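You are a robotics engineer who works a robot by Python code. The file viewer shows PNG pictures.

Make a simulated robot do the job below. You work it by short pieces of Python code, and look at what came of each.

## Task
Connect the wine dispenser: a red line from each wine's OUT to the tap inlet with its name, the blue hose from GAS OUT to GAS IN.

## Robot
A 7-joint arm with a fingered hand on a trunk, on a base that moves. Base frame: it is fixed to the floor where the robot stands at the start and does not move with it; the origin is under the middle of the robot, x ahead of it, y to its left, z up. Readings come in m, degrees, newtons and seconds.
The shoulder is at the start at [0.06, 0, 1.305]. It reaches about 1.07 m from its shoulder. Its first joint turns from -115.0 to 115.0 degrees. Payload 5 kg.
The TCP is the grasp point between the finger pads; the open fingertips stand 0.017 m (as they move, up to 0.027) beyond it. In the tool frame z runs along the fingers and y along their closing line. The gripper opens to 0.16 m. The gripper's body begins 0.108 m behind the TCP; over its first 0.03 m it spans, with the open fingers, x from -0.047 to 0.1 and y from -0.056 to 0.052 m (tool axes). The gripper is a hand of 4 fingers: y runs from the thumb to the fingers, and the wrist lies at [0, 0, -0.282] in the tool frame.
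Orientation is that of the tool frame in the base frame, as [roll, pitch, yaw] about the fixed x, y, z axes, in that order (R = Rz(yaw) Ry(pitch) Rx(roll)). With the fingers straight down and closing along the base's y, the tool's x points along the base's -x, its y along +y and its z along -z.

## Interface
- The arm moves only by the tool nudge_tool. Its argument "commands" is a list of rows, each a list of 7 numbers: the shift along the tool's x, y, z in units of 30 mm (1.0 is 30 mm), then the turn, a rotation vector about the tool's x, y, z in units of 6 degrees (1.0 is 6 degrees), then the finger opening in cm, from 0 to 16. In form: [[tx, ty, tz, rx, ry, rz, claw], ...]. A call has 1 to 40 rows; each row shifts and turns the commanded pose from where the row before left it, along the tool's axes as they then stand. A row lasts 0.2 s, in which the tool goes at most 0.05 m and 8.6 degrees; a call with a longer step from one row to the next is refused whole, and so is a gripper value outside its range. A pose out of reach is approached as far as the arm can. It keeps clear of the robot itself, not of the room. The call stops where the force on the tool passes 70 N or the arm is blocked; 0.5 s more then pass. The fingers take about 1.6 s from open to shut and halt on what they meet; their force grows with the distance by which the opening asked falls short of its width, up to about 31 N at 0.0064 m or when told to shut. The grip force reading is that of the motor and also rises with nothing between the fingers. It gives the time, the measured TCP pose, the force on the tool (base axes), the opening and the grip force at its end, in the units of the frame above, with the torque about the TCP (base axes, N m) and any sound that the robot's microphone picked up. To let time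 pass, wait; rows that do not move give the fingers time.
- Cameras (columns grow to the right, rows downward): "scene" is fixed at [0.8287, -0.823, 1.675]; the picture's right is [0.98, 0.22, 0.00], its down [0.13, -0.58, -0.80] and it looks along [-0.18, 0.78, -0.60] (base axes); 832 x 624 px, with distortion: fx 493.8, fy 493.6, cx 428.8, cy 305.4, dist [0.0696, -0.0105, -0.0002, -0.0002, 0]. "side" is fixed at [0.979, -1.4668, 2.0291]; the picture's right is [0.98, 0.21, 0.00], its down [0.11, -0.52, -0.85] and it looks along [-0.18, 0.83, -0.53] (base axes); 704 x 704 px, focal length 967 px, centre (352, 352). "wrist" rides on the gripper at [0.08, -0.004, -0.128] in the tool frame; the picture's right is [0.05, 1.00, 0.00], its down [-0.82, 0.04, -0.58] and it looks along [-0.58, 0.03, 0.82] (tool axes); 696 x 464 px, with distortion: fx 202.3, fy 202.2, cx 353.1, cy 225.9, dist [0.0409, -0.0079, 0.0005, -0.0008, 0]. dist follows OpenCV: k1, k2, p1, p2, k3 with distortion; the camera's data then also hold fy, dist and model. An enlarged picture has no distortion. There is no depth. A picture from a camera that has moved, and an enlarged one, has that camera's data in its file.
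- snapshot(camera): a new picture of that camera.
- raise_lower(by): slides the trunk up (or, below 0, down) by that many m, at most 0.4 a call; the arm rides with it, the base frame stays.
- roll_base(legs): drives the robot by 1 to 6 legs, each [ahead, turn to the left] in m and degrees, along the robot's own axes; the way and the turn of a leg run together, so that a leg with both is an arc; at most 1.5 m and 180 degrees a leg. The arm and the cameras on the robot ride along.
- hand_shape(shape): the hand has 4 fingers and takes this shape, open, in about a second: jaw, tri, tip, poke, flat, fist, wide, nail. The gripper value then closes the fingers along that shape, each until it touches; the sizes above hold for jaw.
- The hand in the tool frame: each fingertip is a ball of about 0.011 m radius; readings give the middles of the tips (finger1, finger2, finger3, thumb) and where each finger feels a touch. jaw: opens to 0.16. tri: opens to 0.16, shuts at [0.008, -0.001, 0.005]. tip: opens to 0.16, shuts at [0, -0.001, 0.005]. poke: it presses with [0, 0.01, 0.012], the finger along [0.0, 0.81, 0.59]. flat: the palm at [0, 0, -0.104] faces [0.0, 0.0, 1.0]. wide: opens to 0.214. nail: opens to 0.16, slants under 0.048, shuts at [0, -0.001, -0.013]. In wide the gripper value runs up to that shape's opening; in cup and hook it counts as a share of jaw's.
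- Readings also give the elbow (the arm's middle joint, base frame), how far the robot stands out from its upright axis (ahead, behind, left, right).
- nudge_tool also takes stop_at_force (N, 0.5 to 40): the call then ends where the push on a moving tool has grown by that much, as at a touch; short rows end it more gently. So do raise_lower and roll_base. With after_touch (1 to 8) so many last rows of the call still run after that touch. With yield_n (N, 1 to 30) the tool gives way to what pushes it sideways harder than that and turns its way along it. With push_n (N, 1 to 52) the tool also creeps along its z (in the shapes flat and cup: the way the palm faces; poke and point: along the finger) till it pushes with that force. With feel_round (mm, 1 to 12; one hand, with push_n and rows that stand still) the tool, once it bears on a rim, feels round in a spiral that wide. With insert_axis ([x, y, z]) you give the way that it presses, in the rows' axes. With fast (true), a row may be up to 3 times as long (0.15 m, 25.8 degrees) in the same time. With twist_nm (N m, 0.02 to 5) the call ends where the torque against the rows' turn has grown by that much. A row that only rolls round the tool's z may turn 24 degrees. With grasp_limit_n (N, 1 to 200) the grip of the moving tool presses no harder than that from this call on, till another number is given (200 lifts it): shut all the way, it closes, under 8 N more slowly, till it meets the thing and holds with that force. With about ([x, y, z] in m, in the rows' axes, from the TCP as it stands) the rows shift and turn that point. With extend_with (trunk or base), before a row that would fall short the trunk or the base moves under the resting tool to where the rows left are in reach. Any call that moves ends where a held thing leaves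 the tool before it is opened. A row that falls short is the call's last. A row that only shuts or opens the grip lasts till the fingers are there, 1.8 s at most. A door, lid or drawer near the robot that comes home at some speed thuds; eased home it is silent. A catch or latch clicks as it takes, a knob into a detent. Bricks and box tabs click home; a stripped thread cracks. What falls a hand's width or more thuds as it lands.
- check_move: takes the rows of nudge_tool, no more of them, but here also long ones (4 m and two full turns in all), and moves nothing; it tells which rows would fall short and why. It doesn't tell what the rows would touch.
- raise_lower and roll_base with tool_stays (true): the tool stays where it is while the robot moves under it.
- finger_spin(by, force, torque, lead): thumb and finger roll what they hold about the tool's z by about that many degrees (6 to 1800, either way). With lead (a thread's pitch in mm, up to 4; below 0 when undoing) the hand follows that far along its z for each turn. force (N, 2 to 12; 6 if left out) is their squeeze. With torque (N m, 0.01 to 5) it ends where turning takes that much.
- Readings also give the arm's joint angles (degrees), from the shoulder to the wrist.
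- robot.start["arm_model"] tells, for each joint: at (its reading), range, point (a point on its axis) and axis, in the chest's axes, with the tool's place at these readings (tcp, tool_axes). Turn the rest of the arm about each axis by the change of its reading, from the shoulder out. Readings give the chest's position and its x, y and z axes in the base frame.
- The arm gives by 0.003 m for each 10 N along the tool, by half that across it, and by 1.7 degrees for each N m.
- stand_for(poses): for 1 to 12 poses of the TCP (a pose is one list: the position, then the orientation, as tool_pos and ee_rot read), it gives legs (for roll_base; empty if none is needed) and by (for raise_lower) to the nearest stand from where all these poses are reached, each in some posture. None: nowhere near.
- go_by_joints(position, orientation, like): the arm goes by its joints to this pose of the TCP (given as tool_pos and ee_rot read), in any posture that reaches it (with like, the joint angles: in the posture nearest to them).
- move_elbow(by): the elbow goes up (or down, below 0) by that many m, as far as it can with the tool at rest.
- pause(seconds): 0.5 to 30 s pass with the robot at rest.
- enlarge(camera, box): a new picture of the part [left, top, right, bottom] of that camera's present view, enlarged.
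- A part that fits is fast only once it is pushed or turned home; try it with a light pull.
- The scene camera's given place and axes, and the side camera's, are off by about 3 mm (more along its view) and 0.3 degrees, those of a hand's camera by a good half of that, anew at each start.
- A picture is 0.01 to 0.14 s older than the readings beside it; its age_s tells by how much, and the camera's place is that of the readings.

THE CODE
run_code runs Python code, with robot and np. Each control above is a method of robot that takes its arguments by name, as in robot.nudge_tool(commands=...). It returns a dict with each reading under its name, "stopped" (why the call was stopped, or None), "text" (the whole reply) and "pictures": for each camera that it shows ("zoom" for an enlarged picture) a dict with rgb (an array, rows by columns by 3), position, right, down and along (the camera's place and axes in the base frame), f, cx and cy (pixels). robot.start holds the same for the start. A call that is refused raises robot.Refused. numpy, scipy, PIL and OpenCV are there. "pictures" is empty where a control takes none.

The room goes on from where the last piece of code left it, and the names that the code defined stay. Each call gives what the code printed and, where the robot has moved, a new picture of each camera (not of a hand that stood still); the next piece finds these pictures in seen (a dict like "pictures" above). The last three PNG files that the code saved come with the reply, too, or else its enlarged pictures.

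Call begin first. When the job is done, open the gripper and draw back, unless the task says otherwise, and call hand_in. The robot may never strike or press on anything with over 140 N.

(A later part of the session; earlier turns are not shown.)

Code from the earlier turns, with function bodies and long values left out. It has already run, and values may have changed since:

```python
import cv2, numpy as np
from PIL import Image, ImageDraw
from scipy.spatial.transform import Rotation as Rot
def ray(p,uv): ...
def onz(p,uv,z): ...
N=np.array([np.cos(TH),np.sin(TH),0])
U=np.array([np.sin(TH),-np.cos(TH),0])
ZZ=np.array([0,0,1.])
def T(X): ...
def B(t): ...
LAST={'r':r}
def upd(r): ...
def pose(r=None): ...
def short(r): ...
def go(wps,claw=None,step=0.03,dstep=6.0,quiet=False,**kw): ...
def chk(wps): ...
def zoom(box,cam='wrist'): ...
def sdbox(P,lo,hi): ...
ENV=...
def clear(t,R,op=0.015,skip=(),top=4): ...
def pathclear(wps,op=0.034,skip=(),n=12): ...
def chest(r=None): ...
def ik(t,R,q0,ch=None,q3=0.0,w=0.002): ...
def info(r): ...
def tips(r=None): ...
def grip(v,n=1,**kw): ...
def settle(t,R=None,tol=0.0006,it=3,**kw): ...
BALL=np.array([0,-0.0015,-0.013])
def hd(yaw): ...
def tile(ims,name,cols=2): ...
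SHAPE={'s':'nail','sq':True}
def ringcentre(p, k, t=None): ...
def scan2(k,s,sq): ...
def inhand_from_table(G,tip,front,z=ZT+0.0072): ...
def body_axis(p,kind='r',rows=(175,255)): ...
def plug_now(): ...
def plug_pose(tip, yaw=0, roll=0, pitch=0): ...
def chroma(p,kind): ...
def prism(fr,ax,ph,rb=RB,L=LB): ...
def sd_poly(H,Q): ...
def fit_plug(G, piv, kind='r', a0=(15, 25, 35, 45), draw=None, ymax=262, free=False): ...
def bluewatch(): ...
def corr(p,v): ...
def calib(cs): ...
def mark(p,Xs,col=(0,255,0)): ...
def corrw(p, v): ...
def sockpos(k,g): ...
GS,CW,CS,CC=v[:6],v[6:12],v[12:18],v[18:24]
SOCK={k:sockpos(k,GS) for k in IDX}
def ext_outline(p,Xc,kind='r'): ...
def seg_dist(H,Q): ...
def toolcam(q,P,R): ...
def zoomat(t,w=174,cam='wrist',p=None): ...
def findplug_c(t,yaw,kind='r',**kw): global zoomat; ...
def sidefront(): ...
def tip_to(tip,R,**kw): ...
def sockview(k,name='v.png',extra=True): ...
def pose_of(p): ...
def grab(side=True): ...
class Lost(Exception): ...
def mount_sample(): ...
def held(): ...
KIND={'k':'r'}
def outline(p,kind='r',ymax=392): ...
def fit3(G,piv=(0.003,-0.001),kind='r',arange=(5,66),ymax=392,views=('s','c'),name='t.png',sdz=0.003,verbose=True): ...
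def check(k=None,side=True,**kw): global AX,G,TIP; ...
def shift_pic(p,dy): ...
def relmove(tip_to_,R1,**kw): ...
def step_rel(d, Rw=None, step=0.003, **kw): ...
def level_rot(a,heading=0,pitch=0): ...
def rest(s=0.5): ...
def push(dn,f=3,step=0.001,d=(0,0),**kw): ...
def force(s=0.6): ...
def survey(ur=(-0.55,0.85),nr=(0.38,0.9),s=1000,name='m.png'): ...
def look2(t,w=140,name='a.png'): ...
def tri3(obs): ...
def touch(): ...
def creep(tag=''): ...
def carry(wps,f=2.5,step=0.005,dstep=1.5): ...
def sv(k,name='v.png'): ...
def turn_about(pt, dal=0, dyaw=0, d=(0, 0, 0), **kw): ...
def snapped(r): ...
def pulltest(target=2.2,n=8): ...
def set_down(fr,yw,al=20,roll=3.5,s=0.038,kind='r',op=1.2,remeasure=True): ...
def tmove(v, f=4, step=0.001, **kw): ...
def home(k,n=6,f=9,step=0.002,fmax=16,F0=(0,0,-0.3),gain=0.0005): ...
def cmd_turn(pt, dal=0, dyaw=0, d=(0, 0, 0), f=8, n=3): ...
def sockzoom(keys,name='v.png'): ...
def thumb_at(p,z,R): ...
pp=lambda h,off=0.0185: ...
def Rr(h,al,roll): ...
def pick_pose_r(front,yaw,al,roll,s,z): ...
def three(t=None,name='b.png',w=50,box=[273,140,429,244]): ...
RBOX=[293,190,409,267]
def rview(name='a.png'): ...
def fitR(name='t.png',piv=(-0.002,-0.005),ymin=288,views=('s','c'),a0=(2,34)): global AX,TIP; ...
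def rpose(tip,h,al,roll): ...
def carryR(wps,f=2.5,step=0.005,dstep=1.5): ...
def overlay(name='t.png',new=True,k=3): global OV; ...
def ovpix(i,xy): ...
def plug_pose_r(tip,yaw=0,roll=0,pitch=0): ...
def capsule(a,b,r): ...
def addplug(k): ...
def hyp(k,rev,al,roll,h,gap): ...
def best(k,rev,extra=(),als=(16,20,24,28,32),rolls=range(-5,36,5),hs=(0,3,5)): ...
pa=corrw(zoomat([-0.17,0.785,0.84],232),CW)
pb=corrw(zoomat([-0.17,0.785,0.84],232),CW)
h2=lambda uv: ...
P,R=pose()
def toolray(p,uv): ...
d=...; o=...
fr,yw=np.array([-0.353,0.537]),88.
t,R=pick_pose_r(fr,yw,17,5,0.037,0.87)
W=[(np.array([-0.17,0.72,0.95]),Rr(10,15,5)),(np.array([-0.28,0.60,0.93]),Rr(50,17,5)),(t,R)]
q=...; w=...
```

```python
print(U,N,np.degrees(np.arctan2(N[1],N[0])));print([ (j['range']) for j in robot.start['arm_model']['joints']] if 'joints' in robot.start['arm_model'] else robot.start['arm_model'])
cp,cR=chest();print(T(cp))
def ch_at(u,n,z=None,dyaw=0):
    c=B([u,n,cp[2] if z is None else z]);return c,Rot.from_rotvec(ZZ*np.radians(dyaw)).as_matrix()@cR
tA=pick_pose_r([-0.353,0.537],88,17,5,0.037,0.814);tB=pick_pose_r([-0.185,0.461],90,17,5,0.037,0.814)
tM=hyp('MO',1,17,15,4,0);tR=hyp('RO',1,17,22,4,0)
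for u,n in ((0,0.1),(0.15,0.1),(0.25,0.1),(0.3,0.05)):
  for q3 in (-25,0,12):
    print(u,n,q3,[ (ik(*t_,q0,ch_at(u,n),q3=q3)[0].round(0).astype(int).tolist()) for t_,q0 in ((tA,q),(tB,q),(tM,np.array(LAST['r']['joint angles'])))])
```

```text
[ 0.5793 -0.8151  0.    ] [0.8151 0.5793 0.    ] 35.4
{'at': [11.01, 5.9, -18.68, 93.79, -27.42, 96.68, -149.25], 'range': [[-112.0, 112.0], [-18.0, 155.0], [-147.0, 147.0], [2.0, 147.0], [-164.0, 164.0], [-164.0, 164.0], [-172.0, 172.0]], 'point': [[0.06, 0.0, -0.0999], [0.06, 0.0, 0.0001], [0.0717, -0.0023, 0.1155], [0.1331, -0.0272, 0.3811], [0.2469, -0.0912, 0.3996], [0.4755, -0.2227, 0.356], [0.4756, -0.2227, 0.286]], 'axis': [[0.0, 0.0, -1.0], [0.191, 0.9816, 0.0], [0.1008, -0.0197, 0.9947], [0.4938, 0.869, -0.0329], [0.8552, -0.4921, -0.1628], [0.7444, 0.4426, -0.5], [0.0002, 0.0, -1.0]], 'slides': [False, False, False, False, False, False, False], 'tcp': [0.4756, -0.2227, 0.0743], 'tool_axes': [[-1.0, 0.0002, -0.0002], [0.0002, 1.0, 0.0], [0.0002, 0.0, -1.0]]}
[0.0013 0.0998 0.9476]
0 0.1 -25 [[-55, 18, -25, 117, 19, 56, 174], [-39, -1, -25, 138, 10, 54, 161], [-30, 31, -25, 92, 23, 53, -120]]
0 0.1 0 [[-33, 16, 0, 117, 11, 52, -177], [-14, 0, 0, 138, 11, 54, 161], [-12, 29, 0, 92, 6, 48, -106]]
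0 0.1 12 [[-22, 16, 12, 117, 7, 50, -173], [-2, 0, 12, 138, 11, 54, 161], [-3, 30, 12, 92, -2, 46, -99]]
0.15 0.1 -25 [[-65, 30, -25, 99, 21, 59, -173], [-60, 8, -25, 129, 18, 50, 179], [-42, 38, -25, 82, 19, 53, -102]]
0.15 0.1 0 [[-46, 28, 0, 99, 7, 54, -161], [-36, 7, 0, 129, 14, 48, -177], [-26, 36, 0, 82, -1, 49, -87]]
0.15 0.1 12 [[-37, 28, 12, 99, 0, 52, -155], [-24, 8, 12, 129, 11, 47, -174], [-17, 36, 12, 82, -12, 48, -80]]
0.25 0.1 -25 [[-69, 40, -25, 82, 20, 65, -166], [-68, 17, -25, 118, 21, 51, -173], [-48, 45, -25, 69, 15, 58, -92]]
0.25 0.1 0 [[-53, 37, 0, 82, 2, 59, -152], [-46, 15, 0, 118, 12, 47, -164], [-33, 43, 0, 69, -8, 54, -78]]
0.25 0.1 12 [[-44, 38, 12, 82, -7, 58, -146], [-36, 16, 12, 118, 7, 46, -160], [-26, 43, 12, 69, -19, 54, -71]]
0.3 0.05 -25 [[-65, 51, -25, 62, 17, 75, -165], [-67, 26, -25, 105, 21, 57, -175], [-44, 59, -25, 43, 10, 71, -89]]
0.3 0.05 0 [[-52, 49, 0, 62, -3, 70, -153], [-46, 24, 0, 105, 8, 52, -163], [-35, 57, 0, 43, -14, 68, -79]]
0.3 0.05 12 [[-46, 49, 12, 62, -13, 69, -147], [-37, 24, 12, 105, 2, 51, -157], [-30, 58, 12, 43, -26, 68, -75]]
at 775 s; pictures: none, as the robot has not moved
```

```python
W=[(np.array([-0.14,0.72,0.96]),Rr(0,12,5)),(np.array([-0.12,0.58,1.03]),Rr(0,5,0)),(np.array([-0.02,0.50,1.08]),Rr(0,0,0))]
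pathclear(W,0.012);chk(W)
go(W,step=0.02,dstep=4)
r=upd(robot.roll_base(legs=[[-0.02,0],[0,-88.5],[0.24,0],[0,90]]));short(r);info(r)
```

```text
clear [(17.4, 'cab', 'box'), (78.2, 'bottle', 'thumb'), (132.6, 'bottle', 'thumb')]
every row is in reach
fingertips at the last pose, as now bent (base frame): [[0.299, 0.391, 1.093], [0.386, 0.32, 1.09], [0.348, 0.426, 1.094], [0.406, 0.292, 1.093]]
t 779.2 stop: None | T [-0.0207  0.5017  1.0777] z [-0.0018  0.0052 -1.    ] x [ 0.0017 -1.     -0.0052] | F [0.5 0.2 0.1] open 0.0109 gf 0.3 q [-0.7, -13.8, 3.7, 105.5, -32.9, 106.7, -120.9]
t 788.7 stop: None | T [0.1934 0.4865 1.0774] z [ 0.0015  0.0036 -1.    ] x [ 0.0593 -0.9982 -0.0035] | F [-0.1  0.3 -0.6] open 0.0109 gf 0.0 q [-0.8, -13.9, 3.9, 105.5, -33.1, 106.8, -120.7]
   elbow [0.2373 0.0945 1.332 ] chest [0.24   0.09   0.9458] head [0.2155, -0.1459, 37.4]
at 789 s; pictures: scene, wrist, side
```

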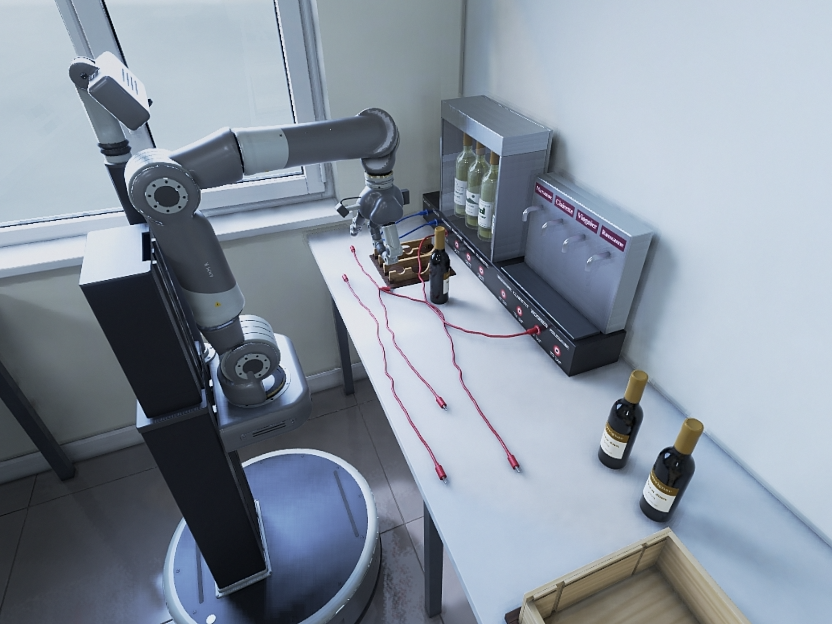

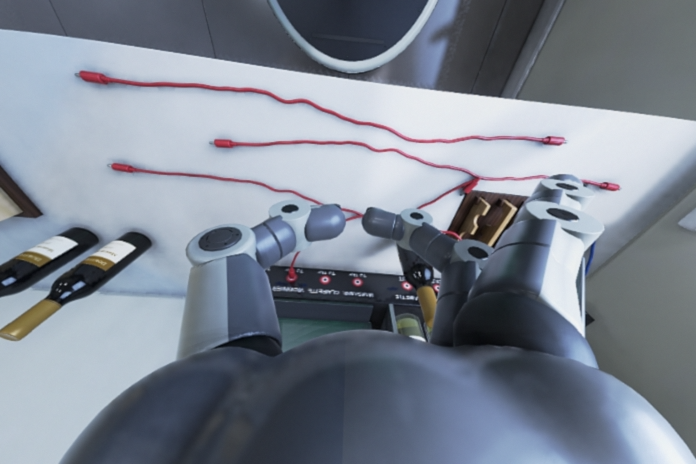

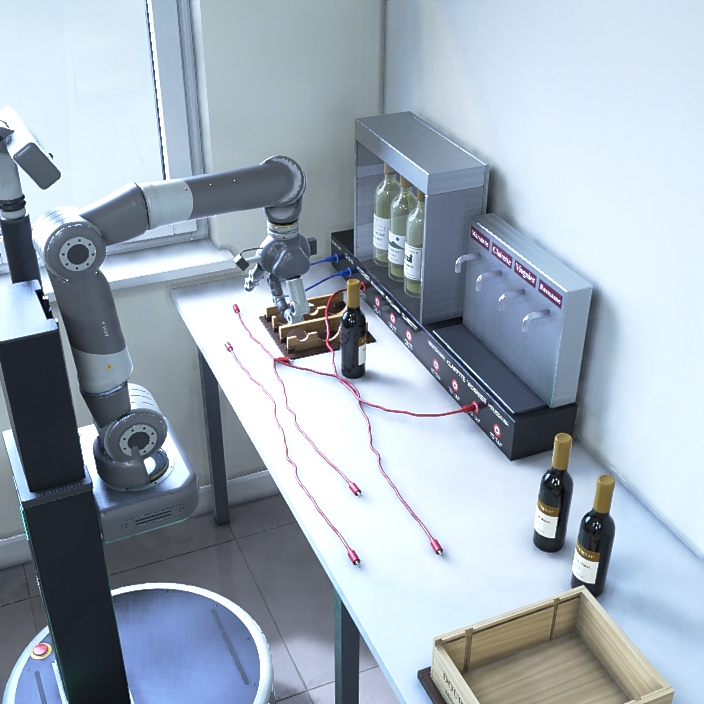

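```python
fr,yw=np.array([-0.353,0.537]),88.
t,R=pick_pose_r(fr,yw,17,5,-0.005,0.875)
W=[(np.array([-0.05,0.50,1.03]),Rr(30,8,2)),(np.array([-0.25,0.52,0.96]),Rr(65,15,5)),(t,R)]
pathclear(W,0.012);chk(W)
go(W,claw=1.2,step=0.02,dstep=4);rest()
o=findplug_c(fr-hd(yw)[:2]*0.013,yw,'r',w=116);print(o)
```

```text
clear [(148.8, 'bottle', 'thumb'), (119.2, 'board1', 'thumb'), (63.0, 'table', 'thumb')]
every row is in reach
fingertips at the last pose, as now bent (base frame): [[0.143, 0.511, 0.879], [0.217, 0.595, 0.875], [0.112, 0.559, 0.897], [0.246, 0.613, 0.875]]
t 795.6 stop: None | T [-0.3615  0.5364  0.8641] z [-0.296  -0.0692 -0.9527] x [ 0.9545 -0.0584 -0.2924] | F [-0.7  0.2 -0.8] open 0.0116 gf 0.2 q [-30.9, 42.4, 32.5, 70.3, -29.0, 70.4, -137.0]
plug front [-0.3559  0.5357] yaw 85.1 len 30.2 width 14.2
(array([-0.3559,  0.5357]), np.float64(85.07893701190854))
at 796 s; pictures: scene, wrist, side, m.png
```

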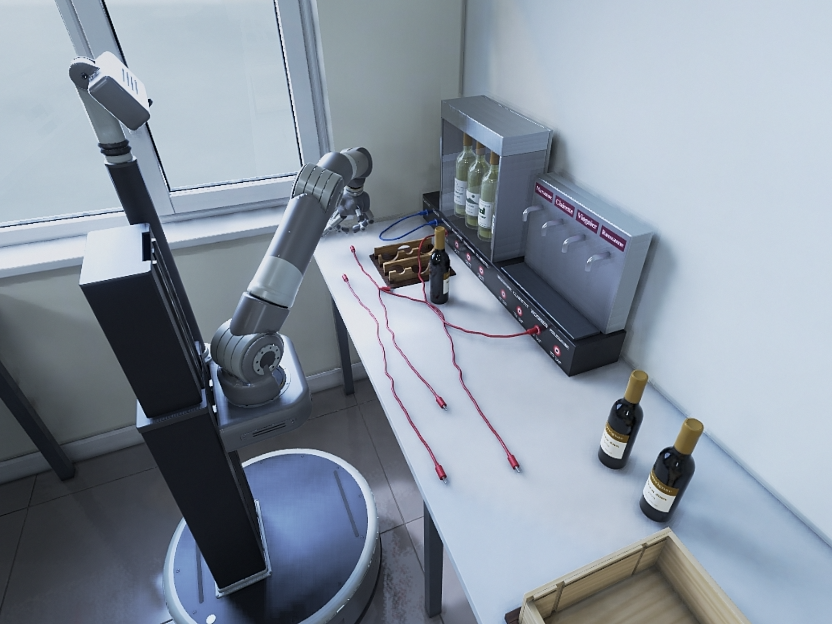

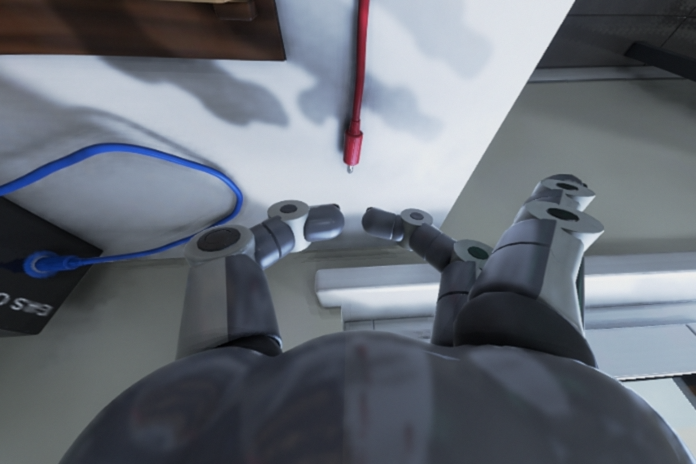

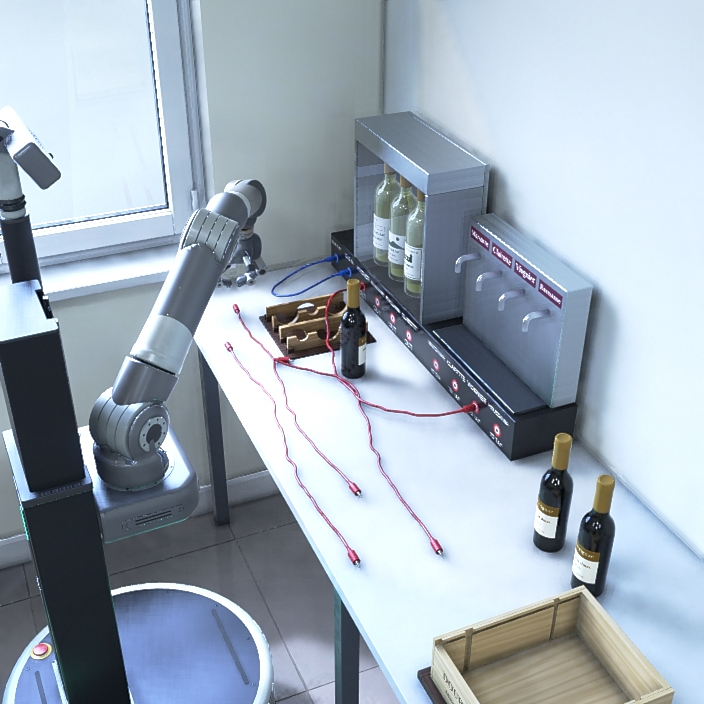

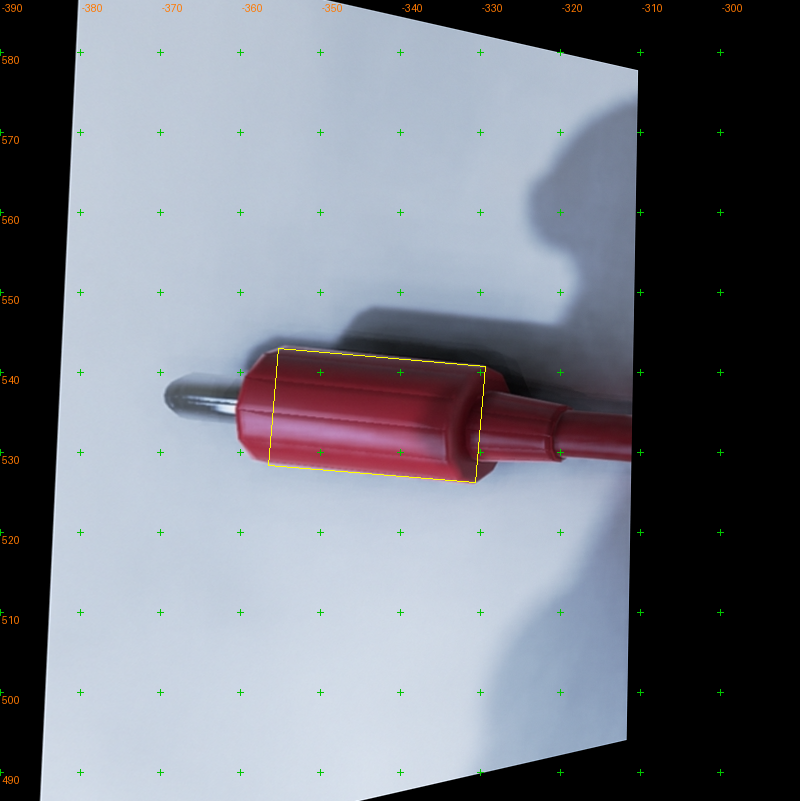

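```python
fr,yw=o
def set_down_r(fr,yw,al=17,roll=5,s=0.037,dy=2,op=1.2):
    def pp(z):
        R=Rr(yw+dy,al,roll);t=np.array([fr[0],fr[1],z])-hd(yw)*s;return t-T(R@BALL),R
    print('clear at table',clear(*pp(0.814),op/100,skip=('table',),top=3))
    r=go([pp(0.835)],claw=op,step=0.008,dstep=3,quiet=True,stop_at_force=4)
    if r['stopped']: raise Lost('bumped')
    r=go([pp(0.823)],step=0.003,dstep=2,quiet=True,stop_at_force=3)
    if r['stopped']: raise Lost('bumped')
    rest();r=settle(*pp(0.822),step=0.002,stop_at_force=3,tol=0.001,it=2)
    three(box=RBOX,name='a.png')
    return pp
pp=set_down_r(fr,yw)
r=tmove([0,0,-0.012],2.2);force();print(tips(),pp(0.814)[0]);three(box=RBOX,name='b.png')
```

```text
clear at table [(13.9, 'plate', 'thumb'), (32.3, 'board1', 'thumb'), (63.9, 'board2', 'cam')]
t 802.0 stop: None | T [-0.326   0.5309  0.812 ] z [-0.3026 -0.0701 -0.9505] x [ 0.9517 -0.0766 -0.2974] | F [-0.3 -0.1 -1.2] open 0.0116 gf 0.0 q [-25.9, 40.5, 33.7, 82.6, -25.3, 58.8, -134.2]
t 804.9 stop: stopped in row 12: the force on the tool changed by as much as was asked; the commanded pose now lies on the row's line, as far along as the tool got | T [-0.3243  0.5316  0.8021] z [-0.3026 -0.0701 -0.9505] x [ 0.9517 -0.0766 -0.2974] | F [0.3 0.4 1.7] open 0.0117 gf 0.1 q [-25.8, 41.2, 33.5, 83.0, -25.3, 57.6, -133.8]
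    touch: [-, -, -, [0.0079, -0.0207, -0.0028]] | stopped in row 12: the force on the tool changed by as much as was asked; the commanded pose now lies on the row's line, as far along as the tool got
   at [-0.326   0.5305  0.8022] mean F [-0.2  0.5  1.3] torque [ 0.04 -0.01 -0.02] gf 0.0 ['touch: [-, -, -, [0.0077, -0.0201, -0.0016]]']
[[-0.3004  0.4059  0.8176]
 [-0.3231  0.5145  0.814 ]
 [-0.3565  0.4097  0.8358]
 [-0.3209  0.5506  0.8141]] [-0.3229  0.5301  0.8017]
at 805 s; pictures: scene, wrist, side, a.png, b.png
```

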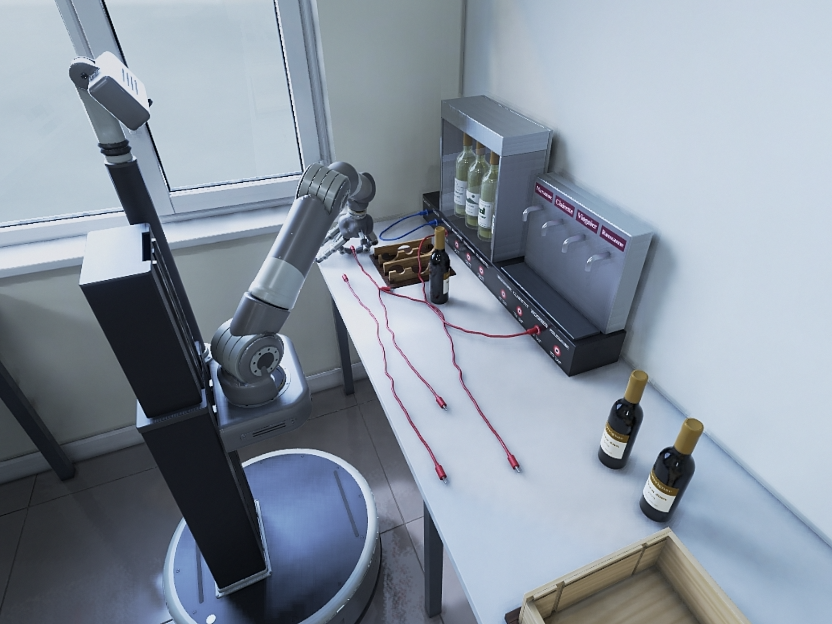

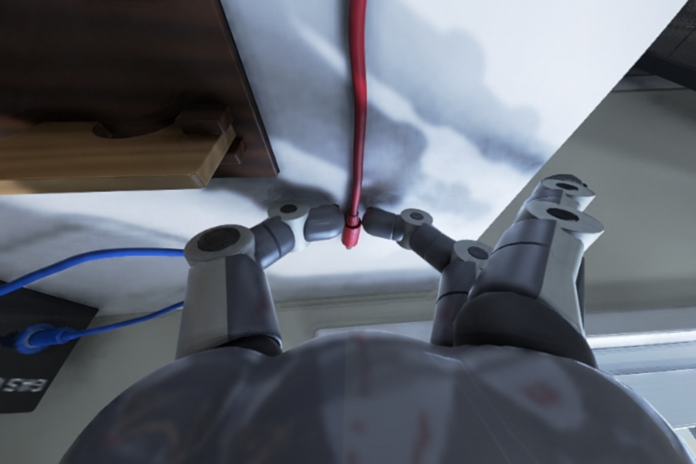

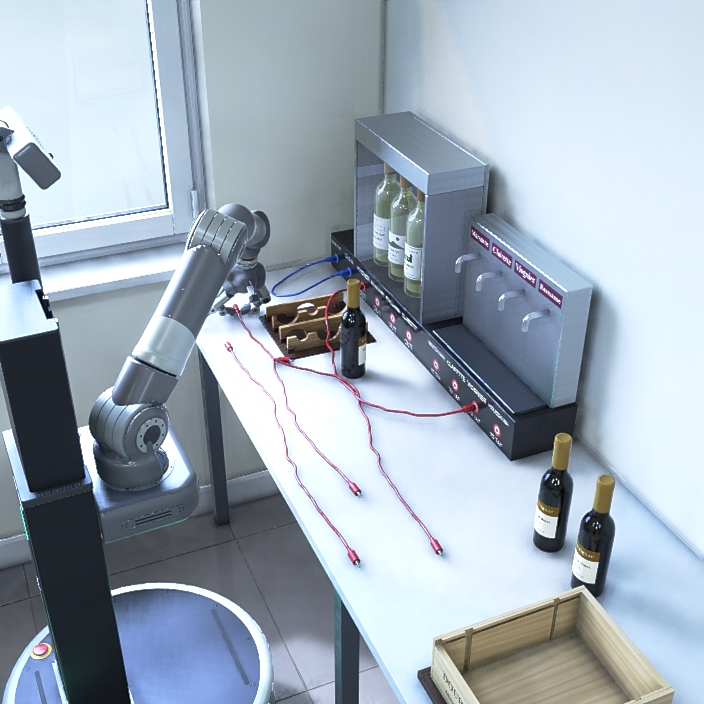

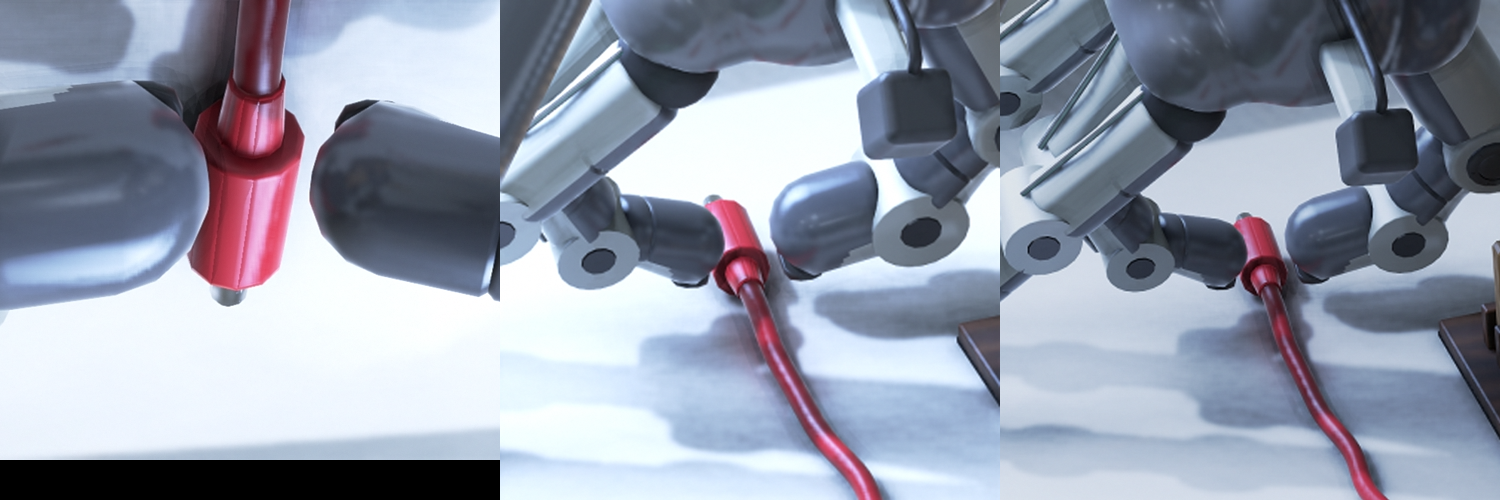

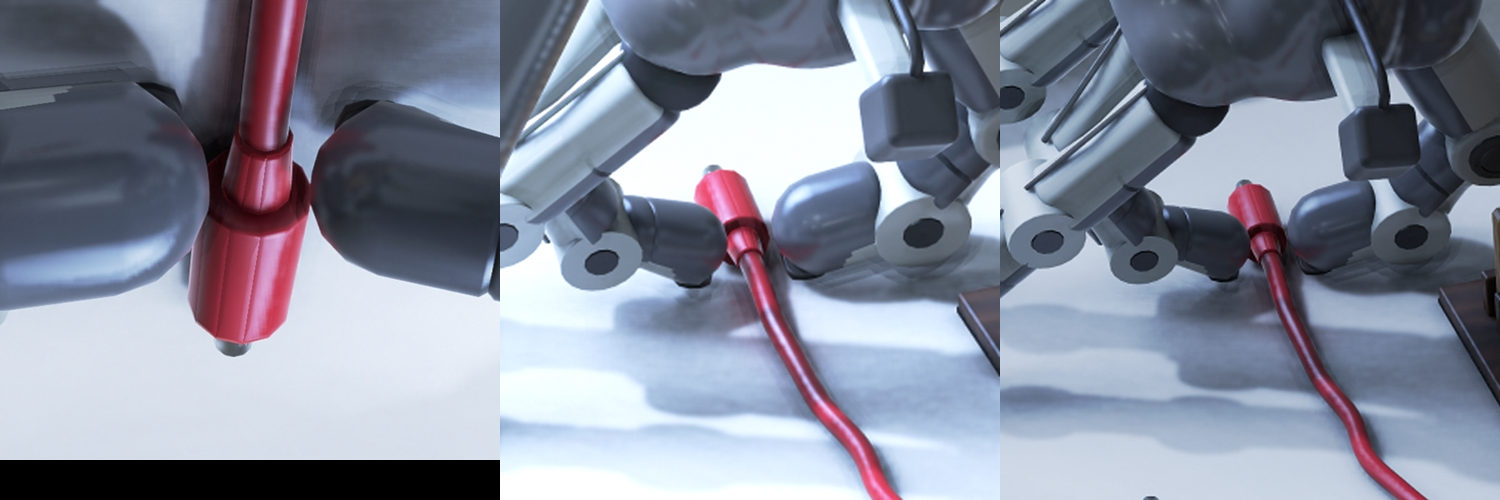

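```python
def rview(name='a.png',must=True):
    p=zoom(RBOX);r=LAST['r'];print('   F',T(r['ft_force']).round(1),'gf',r['gripper_force'],'idle y %.3f'%r['fingertips'][0][1],touch())
    c=chroma(p,KIND['k'])
    if must and (c[260:370,230:440]>0.15).mean()<0.15: Image.fromarray(p['rgb']).save('lost.png');raise Lost('plug not seen')
    return Image.fromarray(p['rgb']).crop((175,40,535,420))
tmove([0,0,0.0015],4);tmove(-hd(yw)*0.0025,3);tmove([0,0,-0.004],2.2);force()
ims=[rview()]
grip(0,3,grasp_limit_n=3);force();ims.append(rview())
tmove([0,0,0.010],4,step=0.002);force();ims.append(rview())
tile(ims,'a.png',3)
three(box=RBOX,name='b.png')
```

```text
t 808.9 stop: stopped in row 3: the force on the tool changed by as much as was asked; the commanded pose now lies on the row's line, as far along as the tool got | T [-0.3216  0.5317  0.8019] z [-0.3009 -0.0707 -0.951 ] x [ 0.9523 -0.075  -0.2957] | F [0.2 0.7 0.1] open 0.011 gf 0.3 q [-25.5, 40.9, 33.7, 83.6, -25.1, 57.4, -133.9]
    stopped in row 3: the force on the tool changed by as much as was asked; the commanded pose now lies on the row's line, as far along as the tool got
   at [-0.3215  0.5315  0.8019] mean F [ 0.4 -0.1 -0. ] torque [0.01 0.01 0.  ] gf 0.1 ['touch: [-, -, -, [0.0083, -0.02, -0.0023]]']
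   F [-0.3 -0.3  0. ] gf 0.1 idle y 0.124 touch: [-, -, -, [0.0083, -0.02, -0.0023]]
t 811.2 stop: None | T [-0.3215  0.5314  0.8021] z [-0.2993 -0.0703 -0.9516] x [ 0.9527 -0.0767 -0.294 ] | F [-0.6 -0.2  0.4] open 0.0005 gf 2.7 q [-25.5, 40.9, 33.7, 83.5, -25.1, 57.6, -134.0]
    mean force: [-0.02, 0.05, 0.22] | touch: [[0.0327, 0.1128, 0.003], [-0.0002, 0.0019, -0.0079], -, [-0.0025, -0.0042, -0.0064]]
   at [-0.3221  0.5308  0.8034] mean F [-0.4 -0.7  1.2] torque [-0.17 -0.03  0.  ] gf 2.3 ['touch: [[0.0326, 0.1111, 0.0031], [0.0006, 0.0016, -0.0082], -, [-0.0011, -0.0035, -0.0062]]']
   F [-0.4 -1.1  1.6] gf 2.3 idle y 0.113 touch: [[0.0326, 0.1111, 0.0031], [0.0006, 0.0016, -0.0082], -, [-0.0011, -0.0035, -0.0062]]
   at [-0.3214  0.5308  0.8112] mean F [-0.3 -0.3 -0. ] torque [ 0.01  0.   -0.02] gf 2.9 ['touch: [-, [0.0003, 0.0019, -0.0077], -, [-0.0007, -0.0036, -0.0063]]']
   F [ 0.4 -0.   0.3] gf 2.9 idle y 0.109 touch: [-, [0.0003, 0.0019, -0.0077], -, [-0.0007, -0.0036, -0.0063]]
at 814 s; pictures: scene, wrist, side, a.png, b.png
```

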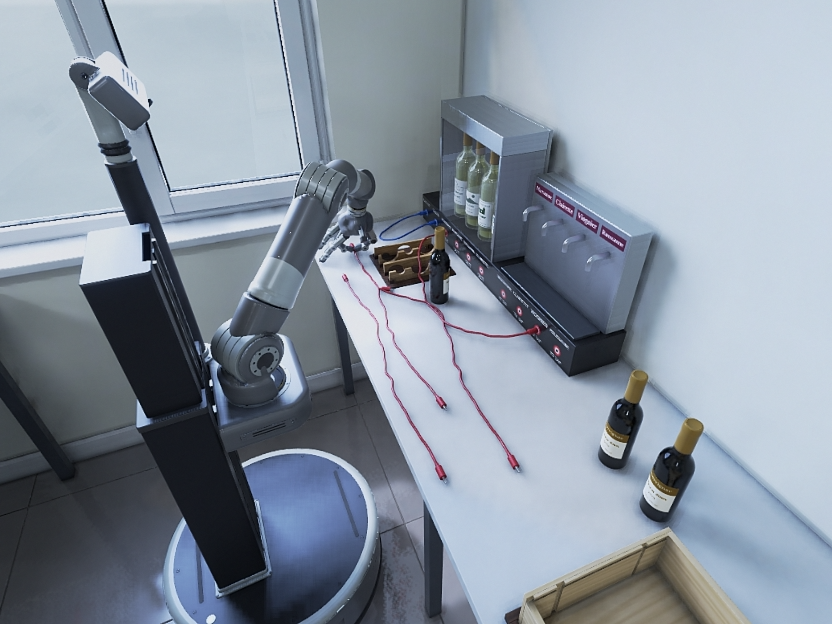

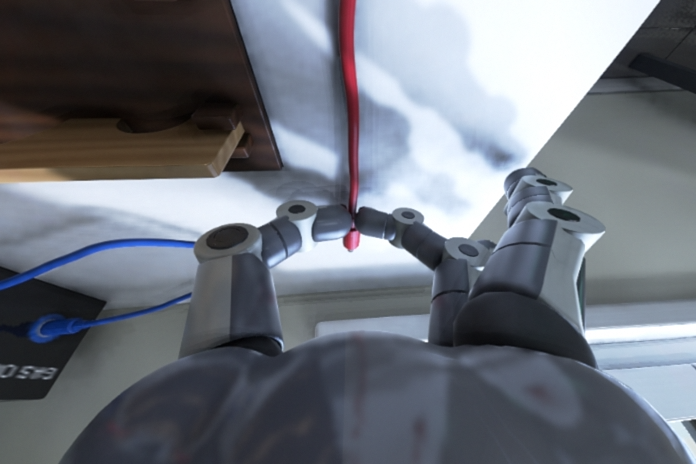

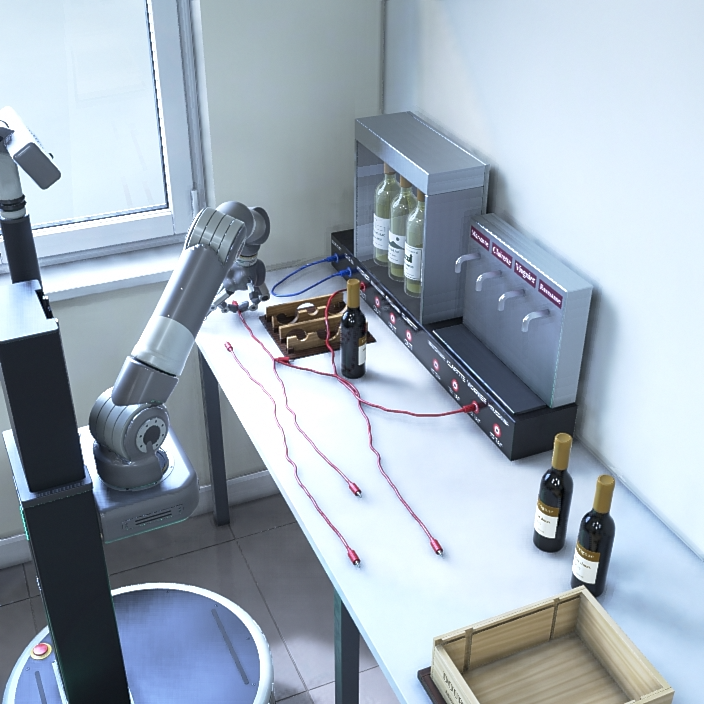

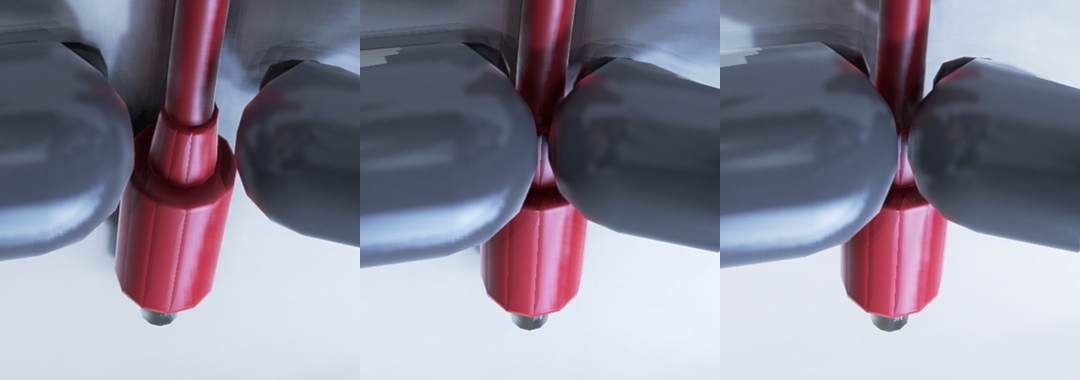

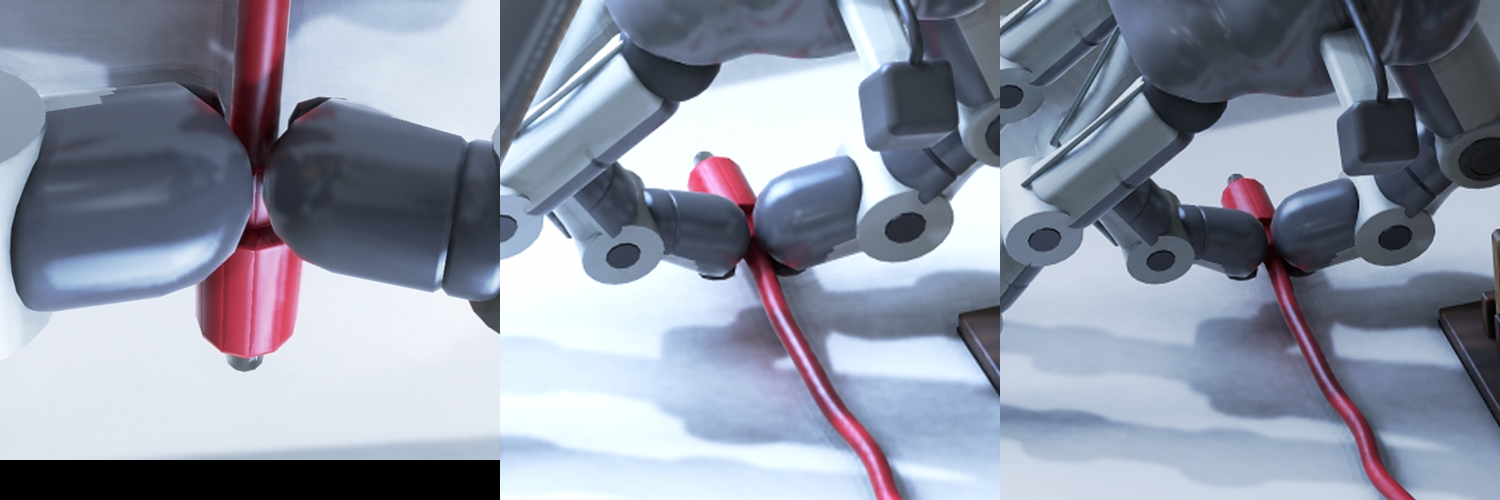

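```python
tmove([0.004,0,0.012],3,step=0.002)
grip(0,3,grasp_limit_n=6);force()
rview().save('b.png')
look2([-0.065,0.555,0.805],50)
```

```text
t 816.6 stop: None | T [-0.3186  0.5319  0.8241] z [-0.2971 -0.0623 -0.9528] x [ 0.9534 -0.075  -0.2924] | F [-0.2 -0.6 -0.6] open 0.0002 gf 5.7 q [-25.1, 39.1, 34.1, 83.0, -25.5, 60.2, -134.7]
    mean force: [-0.25, -0.04, -0.26] | touch: [-, [-0.0007, 0.0021, -0.0054], -, [-0.0009, -0.0045, -0.0064]]
   at [-0.3186  0.5319  0.8241] mean F [-0.2 -0.1 -0.3] torque [-0.02 -0.02  0.  ] gf 5.9 ['touch: [-, [-0.0016, 0.0026, -0.0061], -, [-0.0029, -0.0038, -0.0054]]']
   F [-0.9 -0.  -0.6] gf 5.9 idle y 0.095 touch: [-, [-0.0016, 0.0026, -0.0061], -, [-0.0029, -0.0038, -0.0054]]
at 817 s; pictures: scene, wrist, side, b.png, a.png
```

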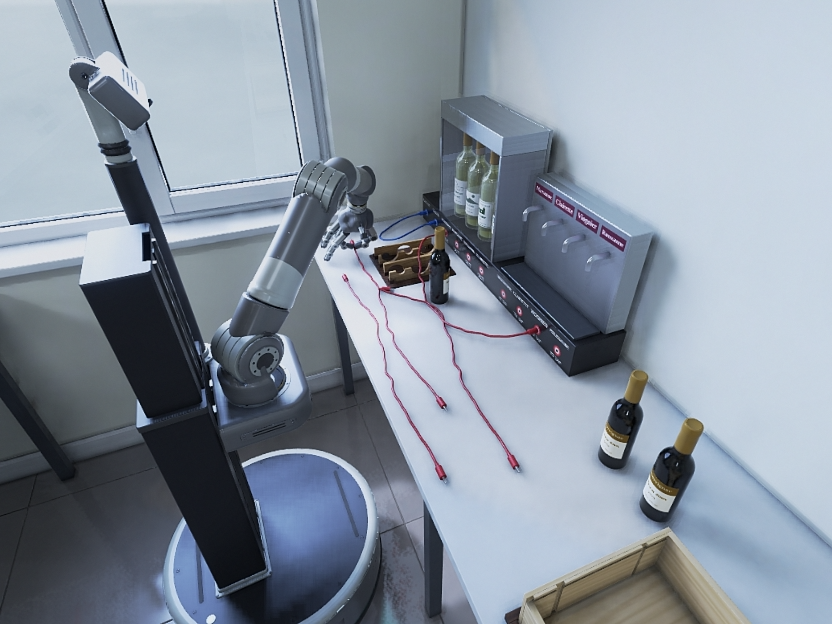

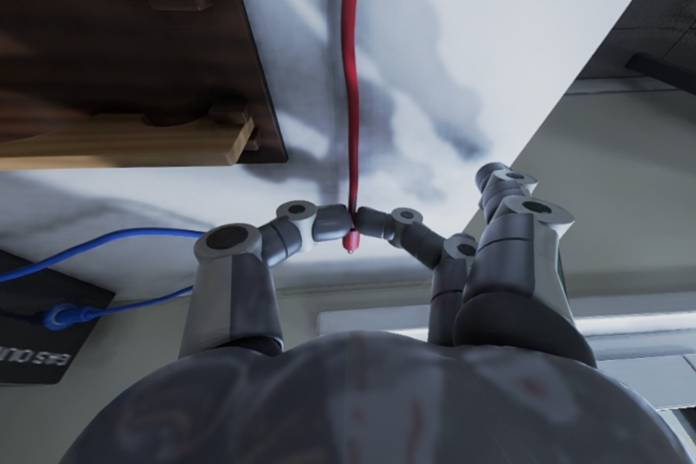

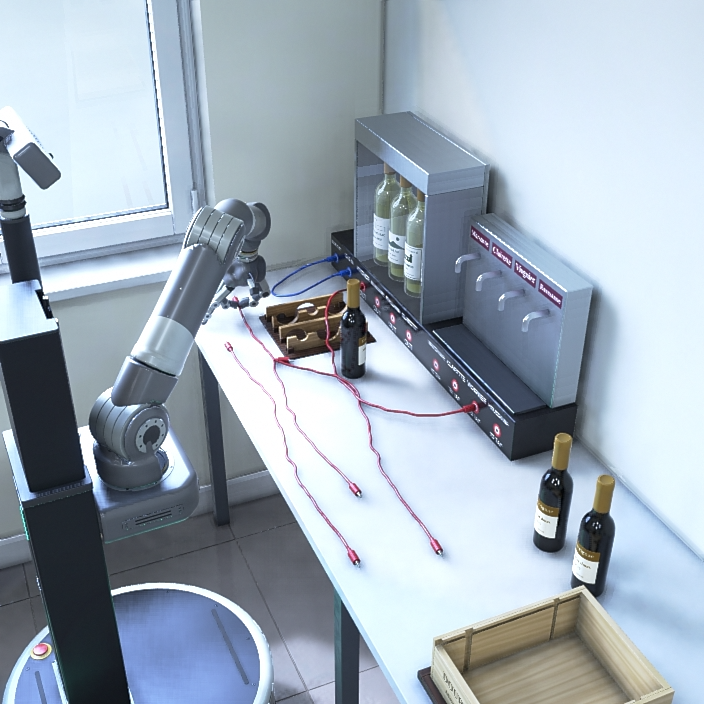

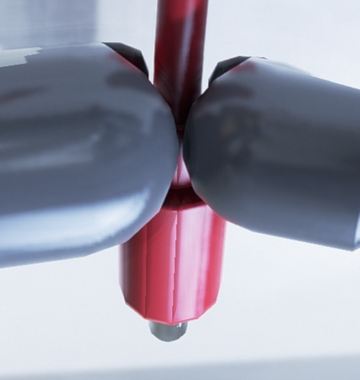

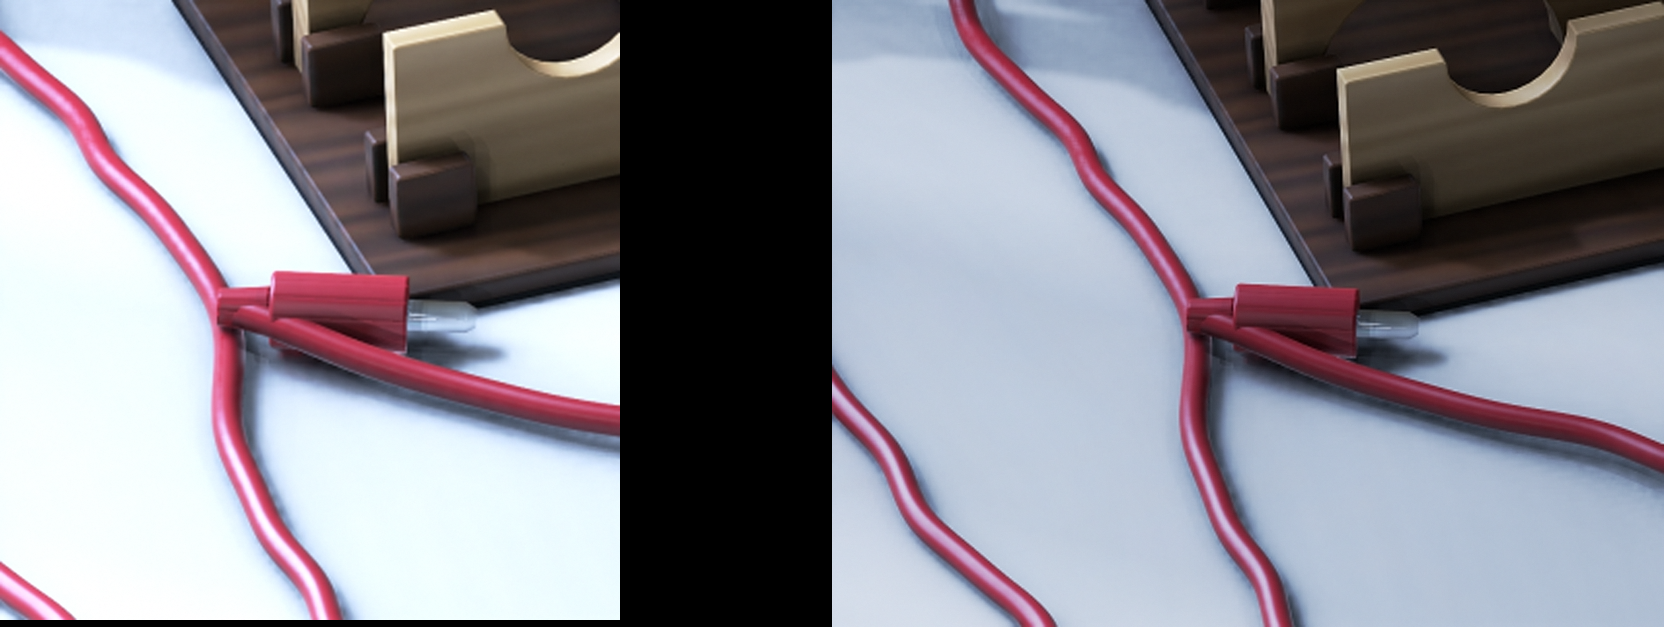

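```python
al=np.radians(17);AX=np.array([-np.cos(al),-0.03,np.sin(al)]);AX/=np.linalg.norm(AX)
TIP=np.array([-0.0465,-0.001,0.0140]);T0,A0=TIP.copy(),AX.copy()
SHAPE['sq']=True
W=[(np.array([-0.30,0.505,0.865]),Rr(89,24,8)),
   (np.array([-0.26,0.495,0.92]),Rr(90,33,10)),
   (np.array([-0.215,0.56,0.955]),Rr(78,36,12)),
   (np.array([-0.185,0.65,0.955]),Rr(52,34,15)),
   (np.array([-0.178,0.725,0.925]),Rr(26,27,18)),
   (np.array([-0.178,0.765,0.885]),Rr(8,20,18))]
pathclear(W,0.0);chk(W)
ims=carryR(W[:3]);tile(ims,'a.png',3);short(LAST['r']);look2([-0.1,0.58,0.85],170,'b.png')
```

```text
clear [(8.8, 'table', 'f1'), (47.2, 'board1', 'thumb'), (84.1, 'board1', 'thumb'), (89.7, 'bottle', 'palm'), (69.4, 'board3', 'thumb'), (30.5, 'board3', 'thumb')]
every row is in reach
fingertips at the last pose, as now bent (base frame): [[0.436, 0.637, 0.9], [0.513, 0.589, 0.897], [0.481, 0.671, 0.919], [0.529, 0.571, 0.892]]
[-0.299  0.506  0.865]   F [-0.5 -0.2 -0.5] gf 5.9 idle y 0.096 touch: [-, [-0.0012, 0.002, -0.0068], -, [-0.0007, -0.004, -0.0077]]
[-0.26   0.494  0.918]   F [-0.6 -0.7 -0.3] gf 5.7 idle y 0.103 touch: [-, [-0.0009, 0.0015, -0.0068], -, [-0.0006, -0.0046, -0.007]]
[-0.215  0.559  0.958]   F [-0.6 -0.5  0. ] gf 3.0 idle y 0.110 touch: [-, [-0.002, 0.0018, -0.0035], -, [-0.0027, -0.0056, -0.0052]]
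t 827.2 stop: None | T [-0.2155  0.5587  0.9583] z [-0.6123 -0.0418 -0.7895] x [ 0.766  -0.2788 -0.5793] | F [-0.6 -0.5  0. ] open 0.0002 gf 3.0 q [12.3, 21.7, 54.3, 100.8, 4.8, 52.1, -150.6]
    touch: [-, [-0.002, 0.0018, -0.0035], -, [-0.0027, -0.0056, -0.0052]]
at 827 s; pictures: scene, wrist, side, a.png, b.png
```

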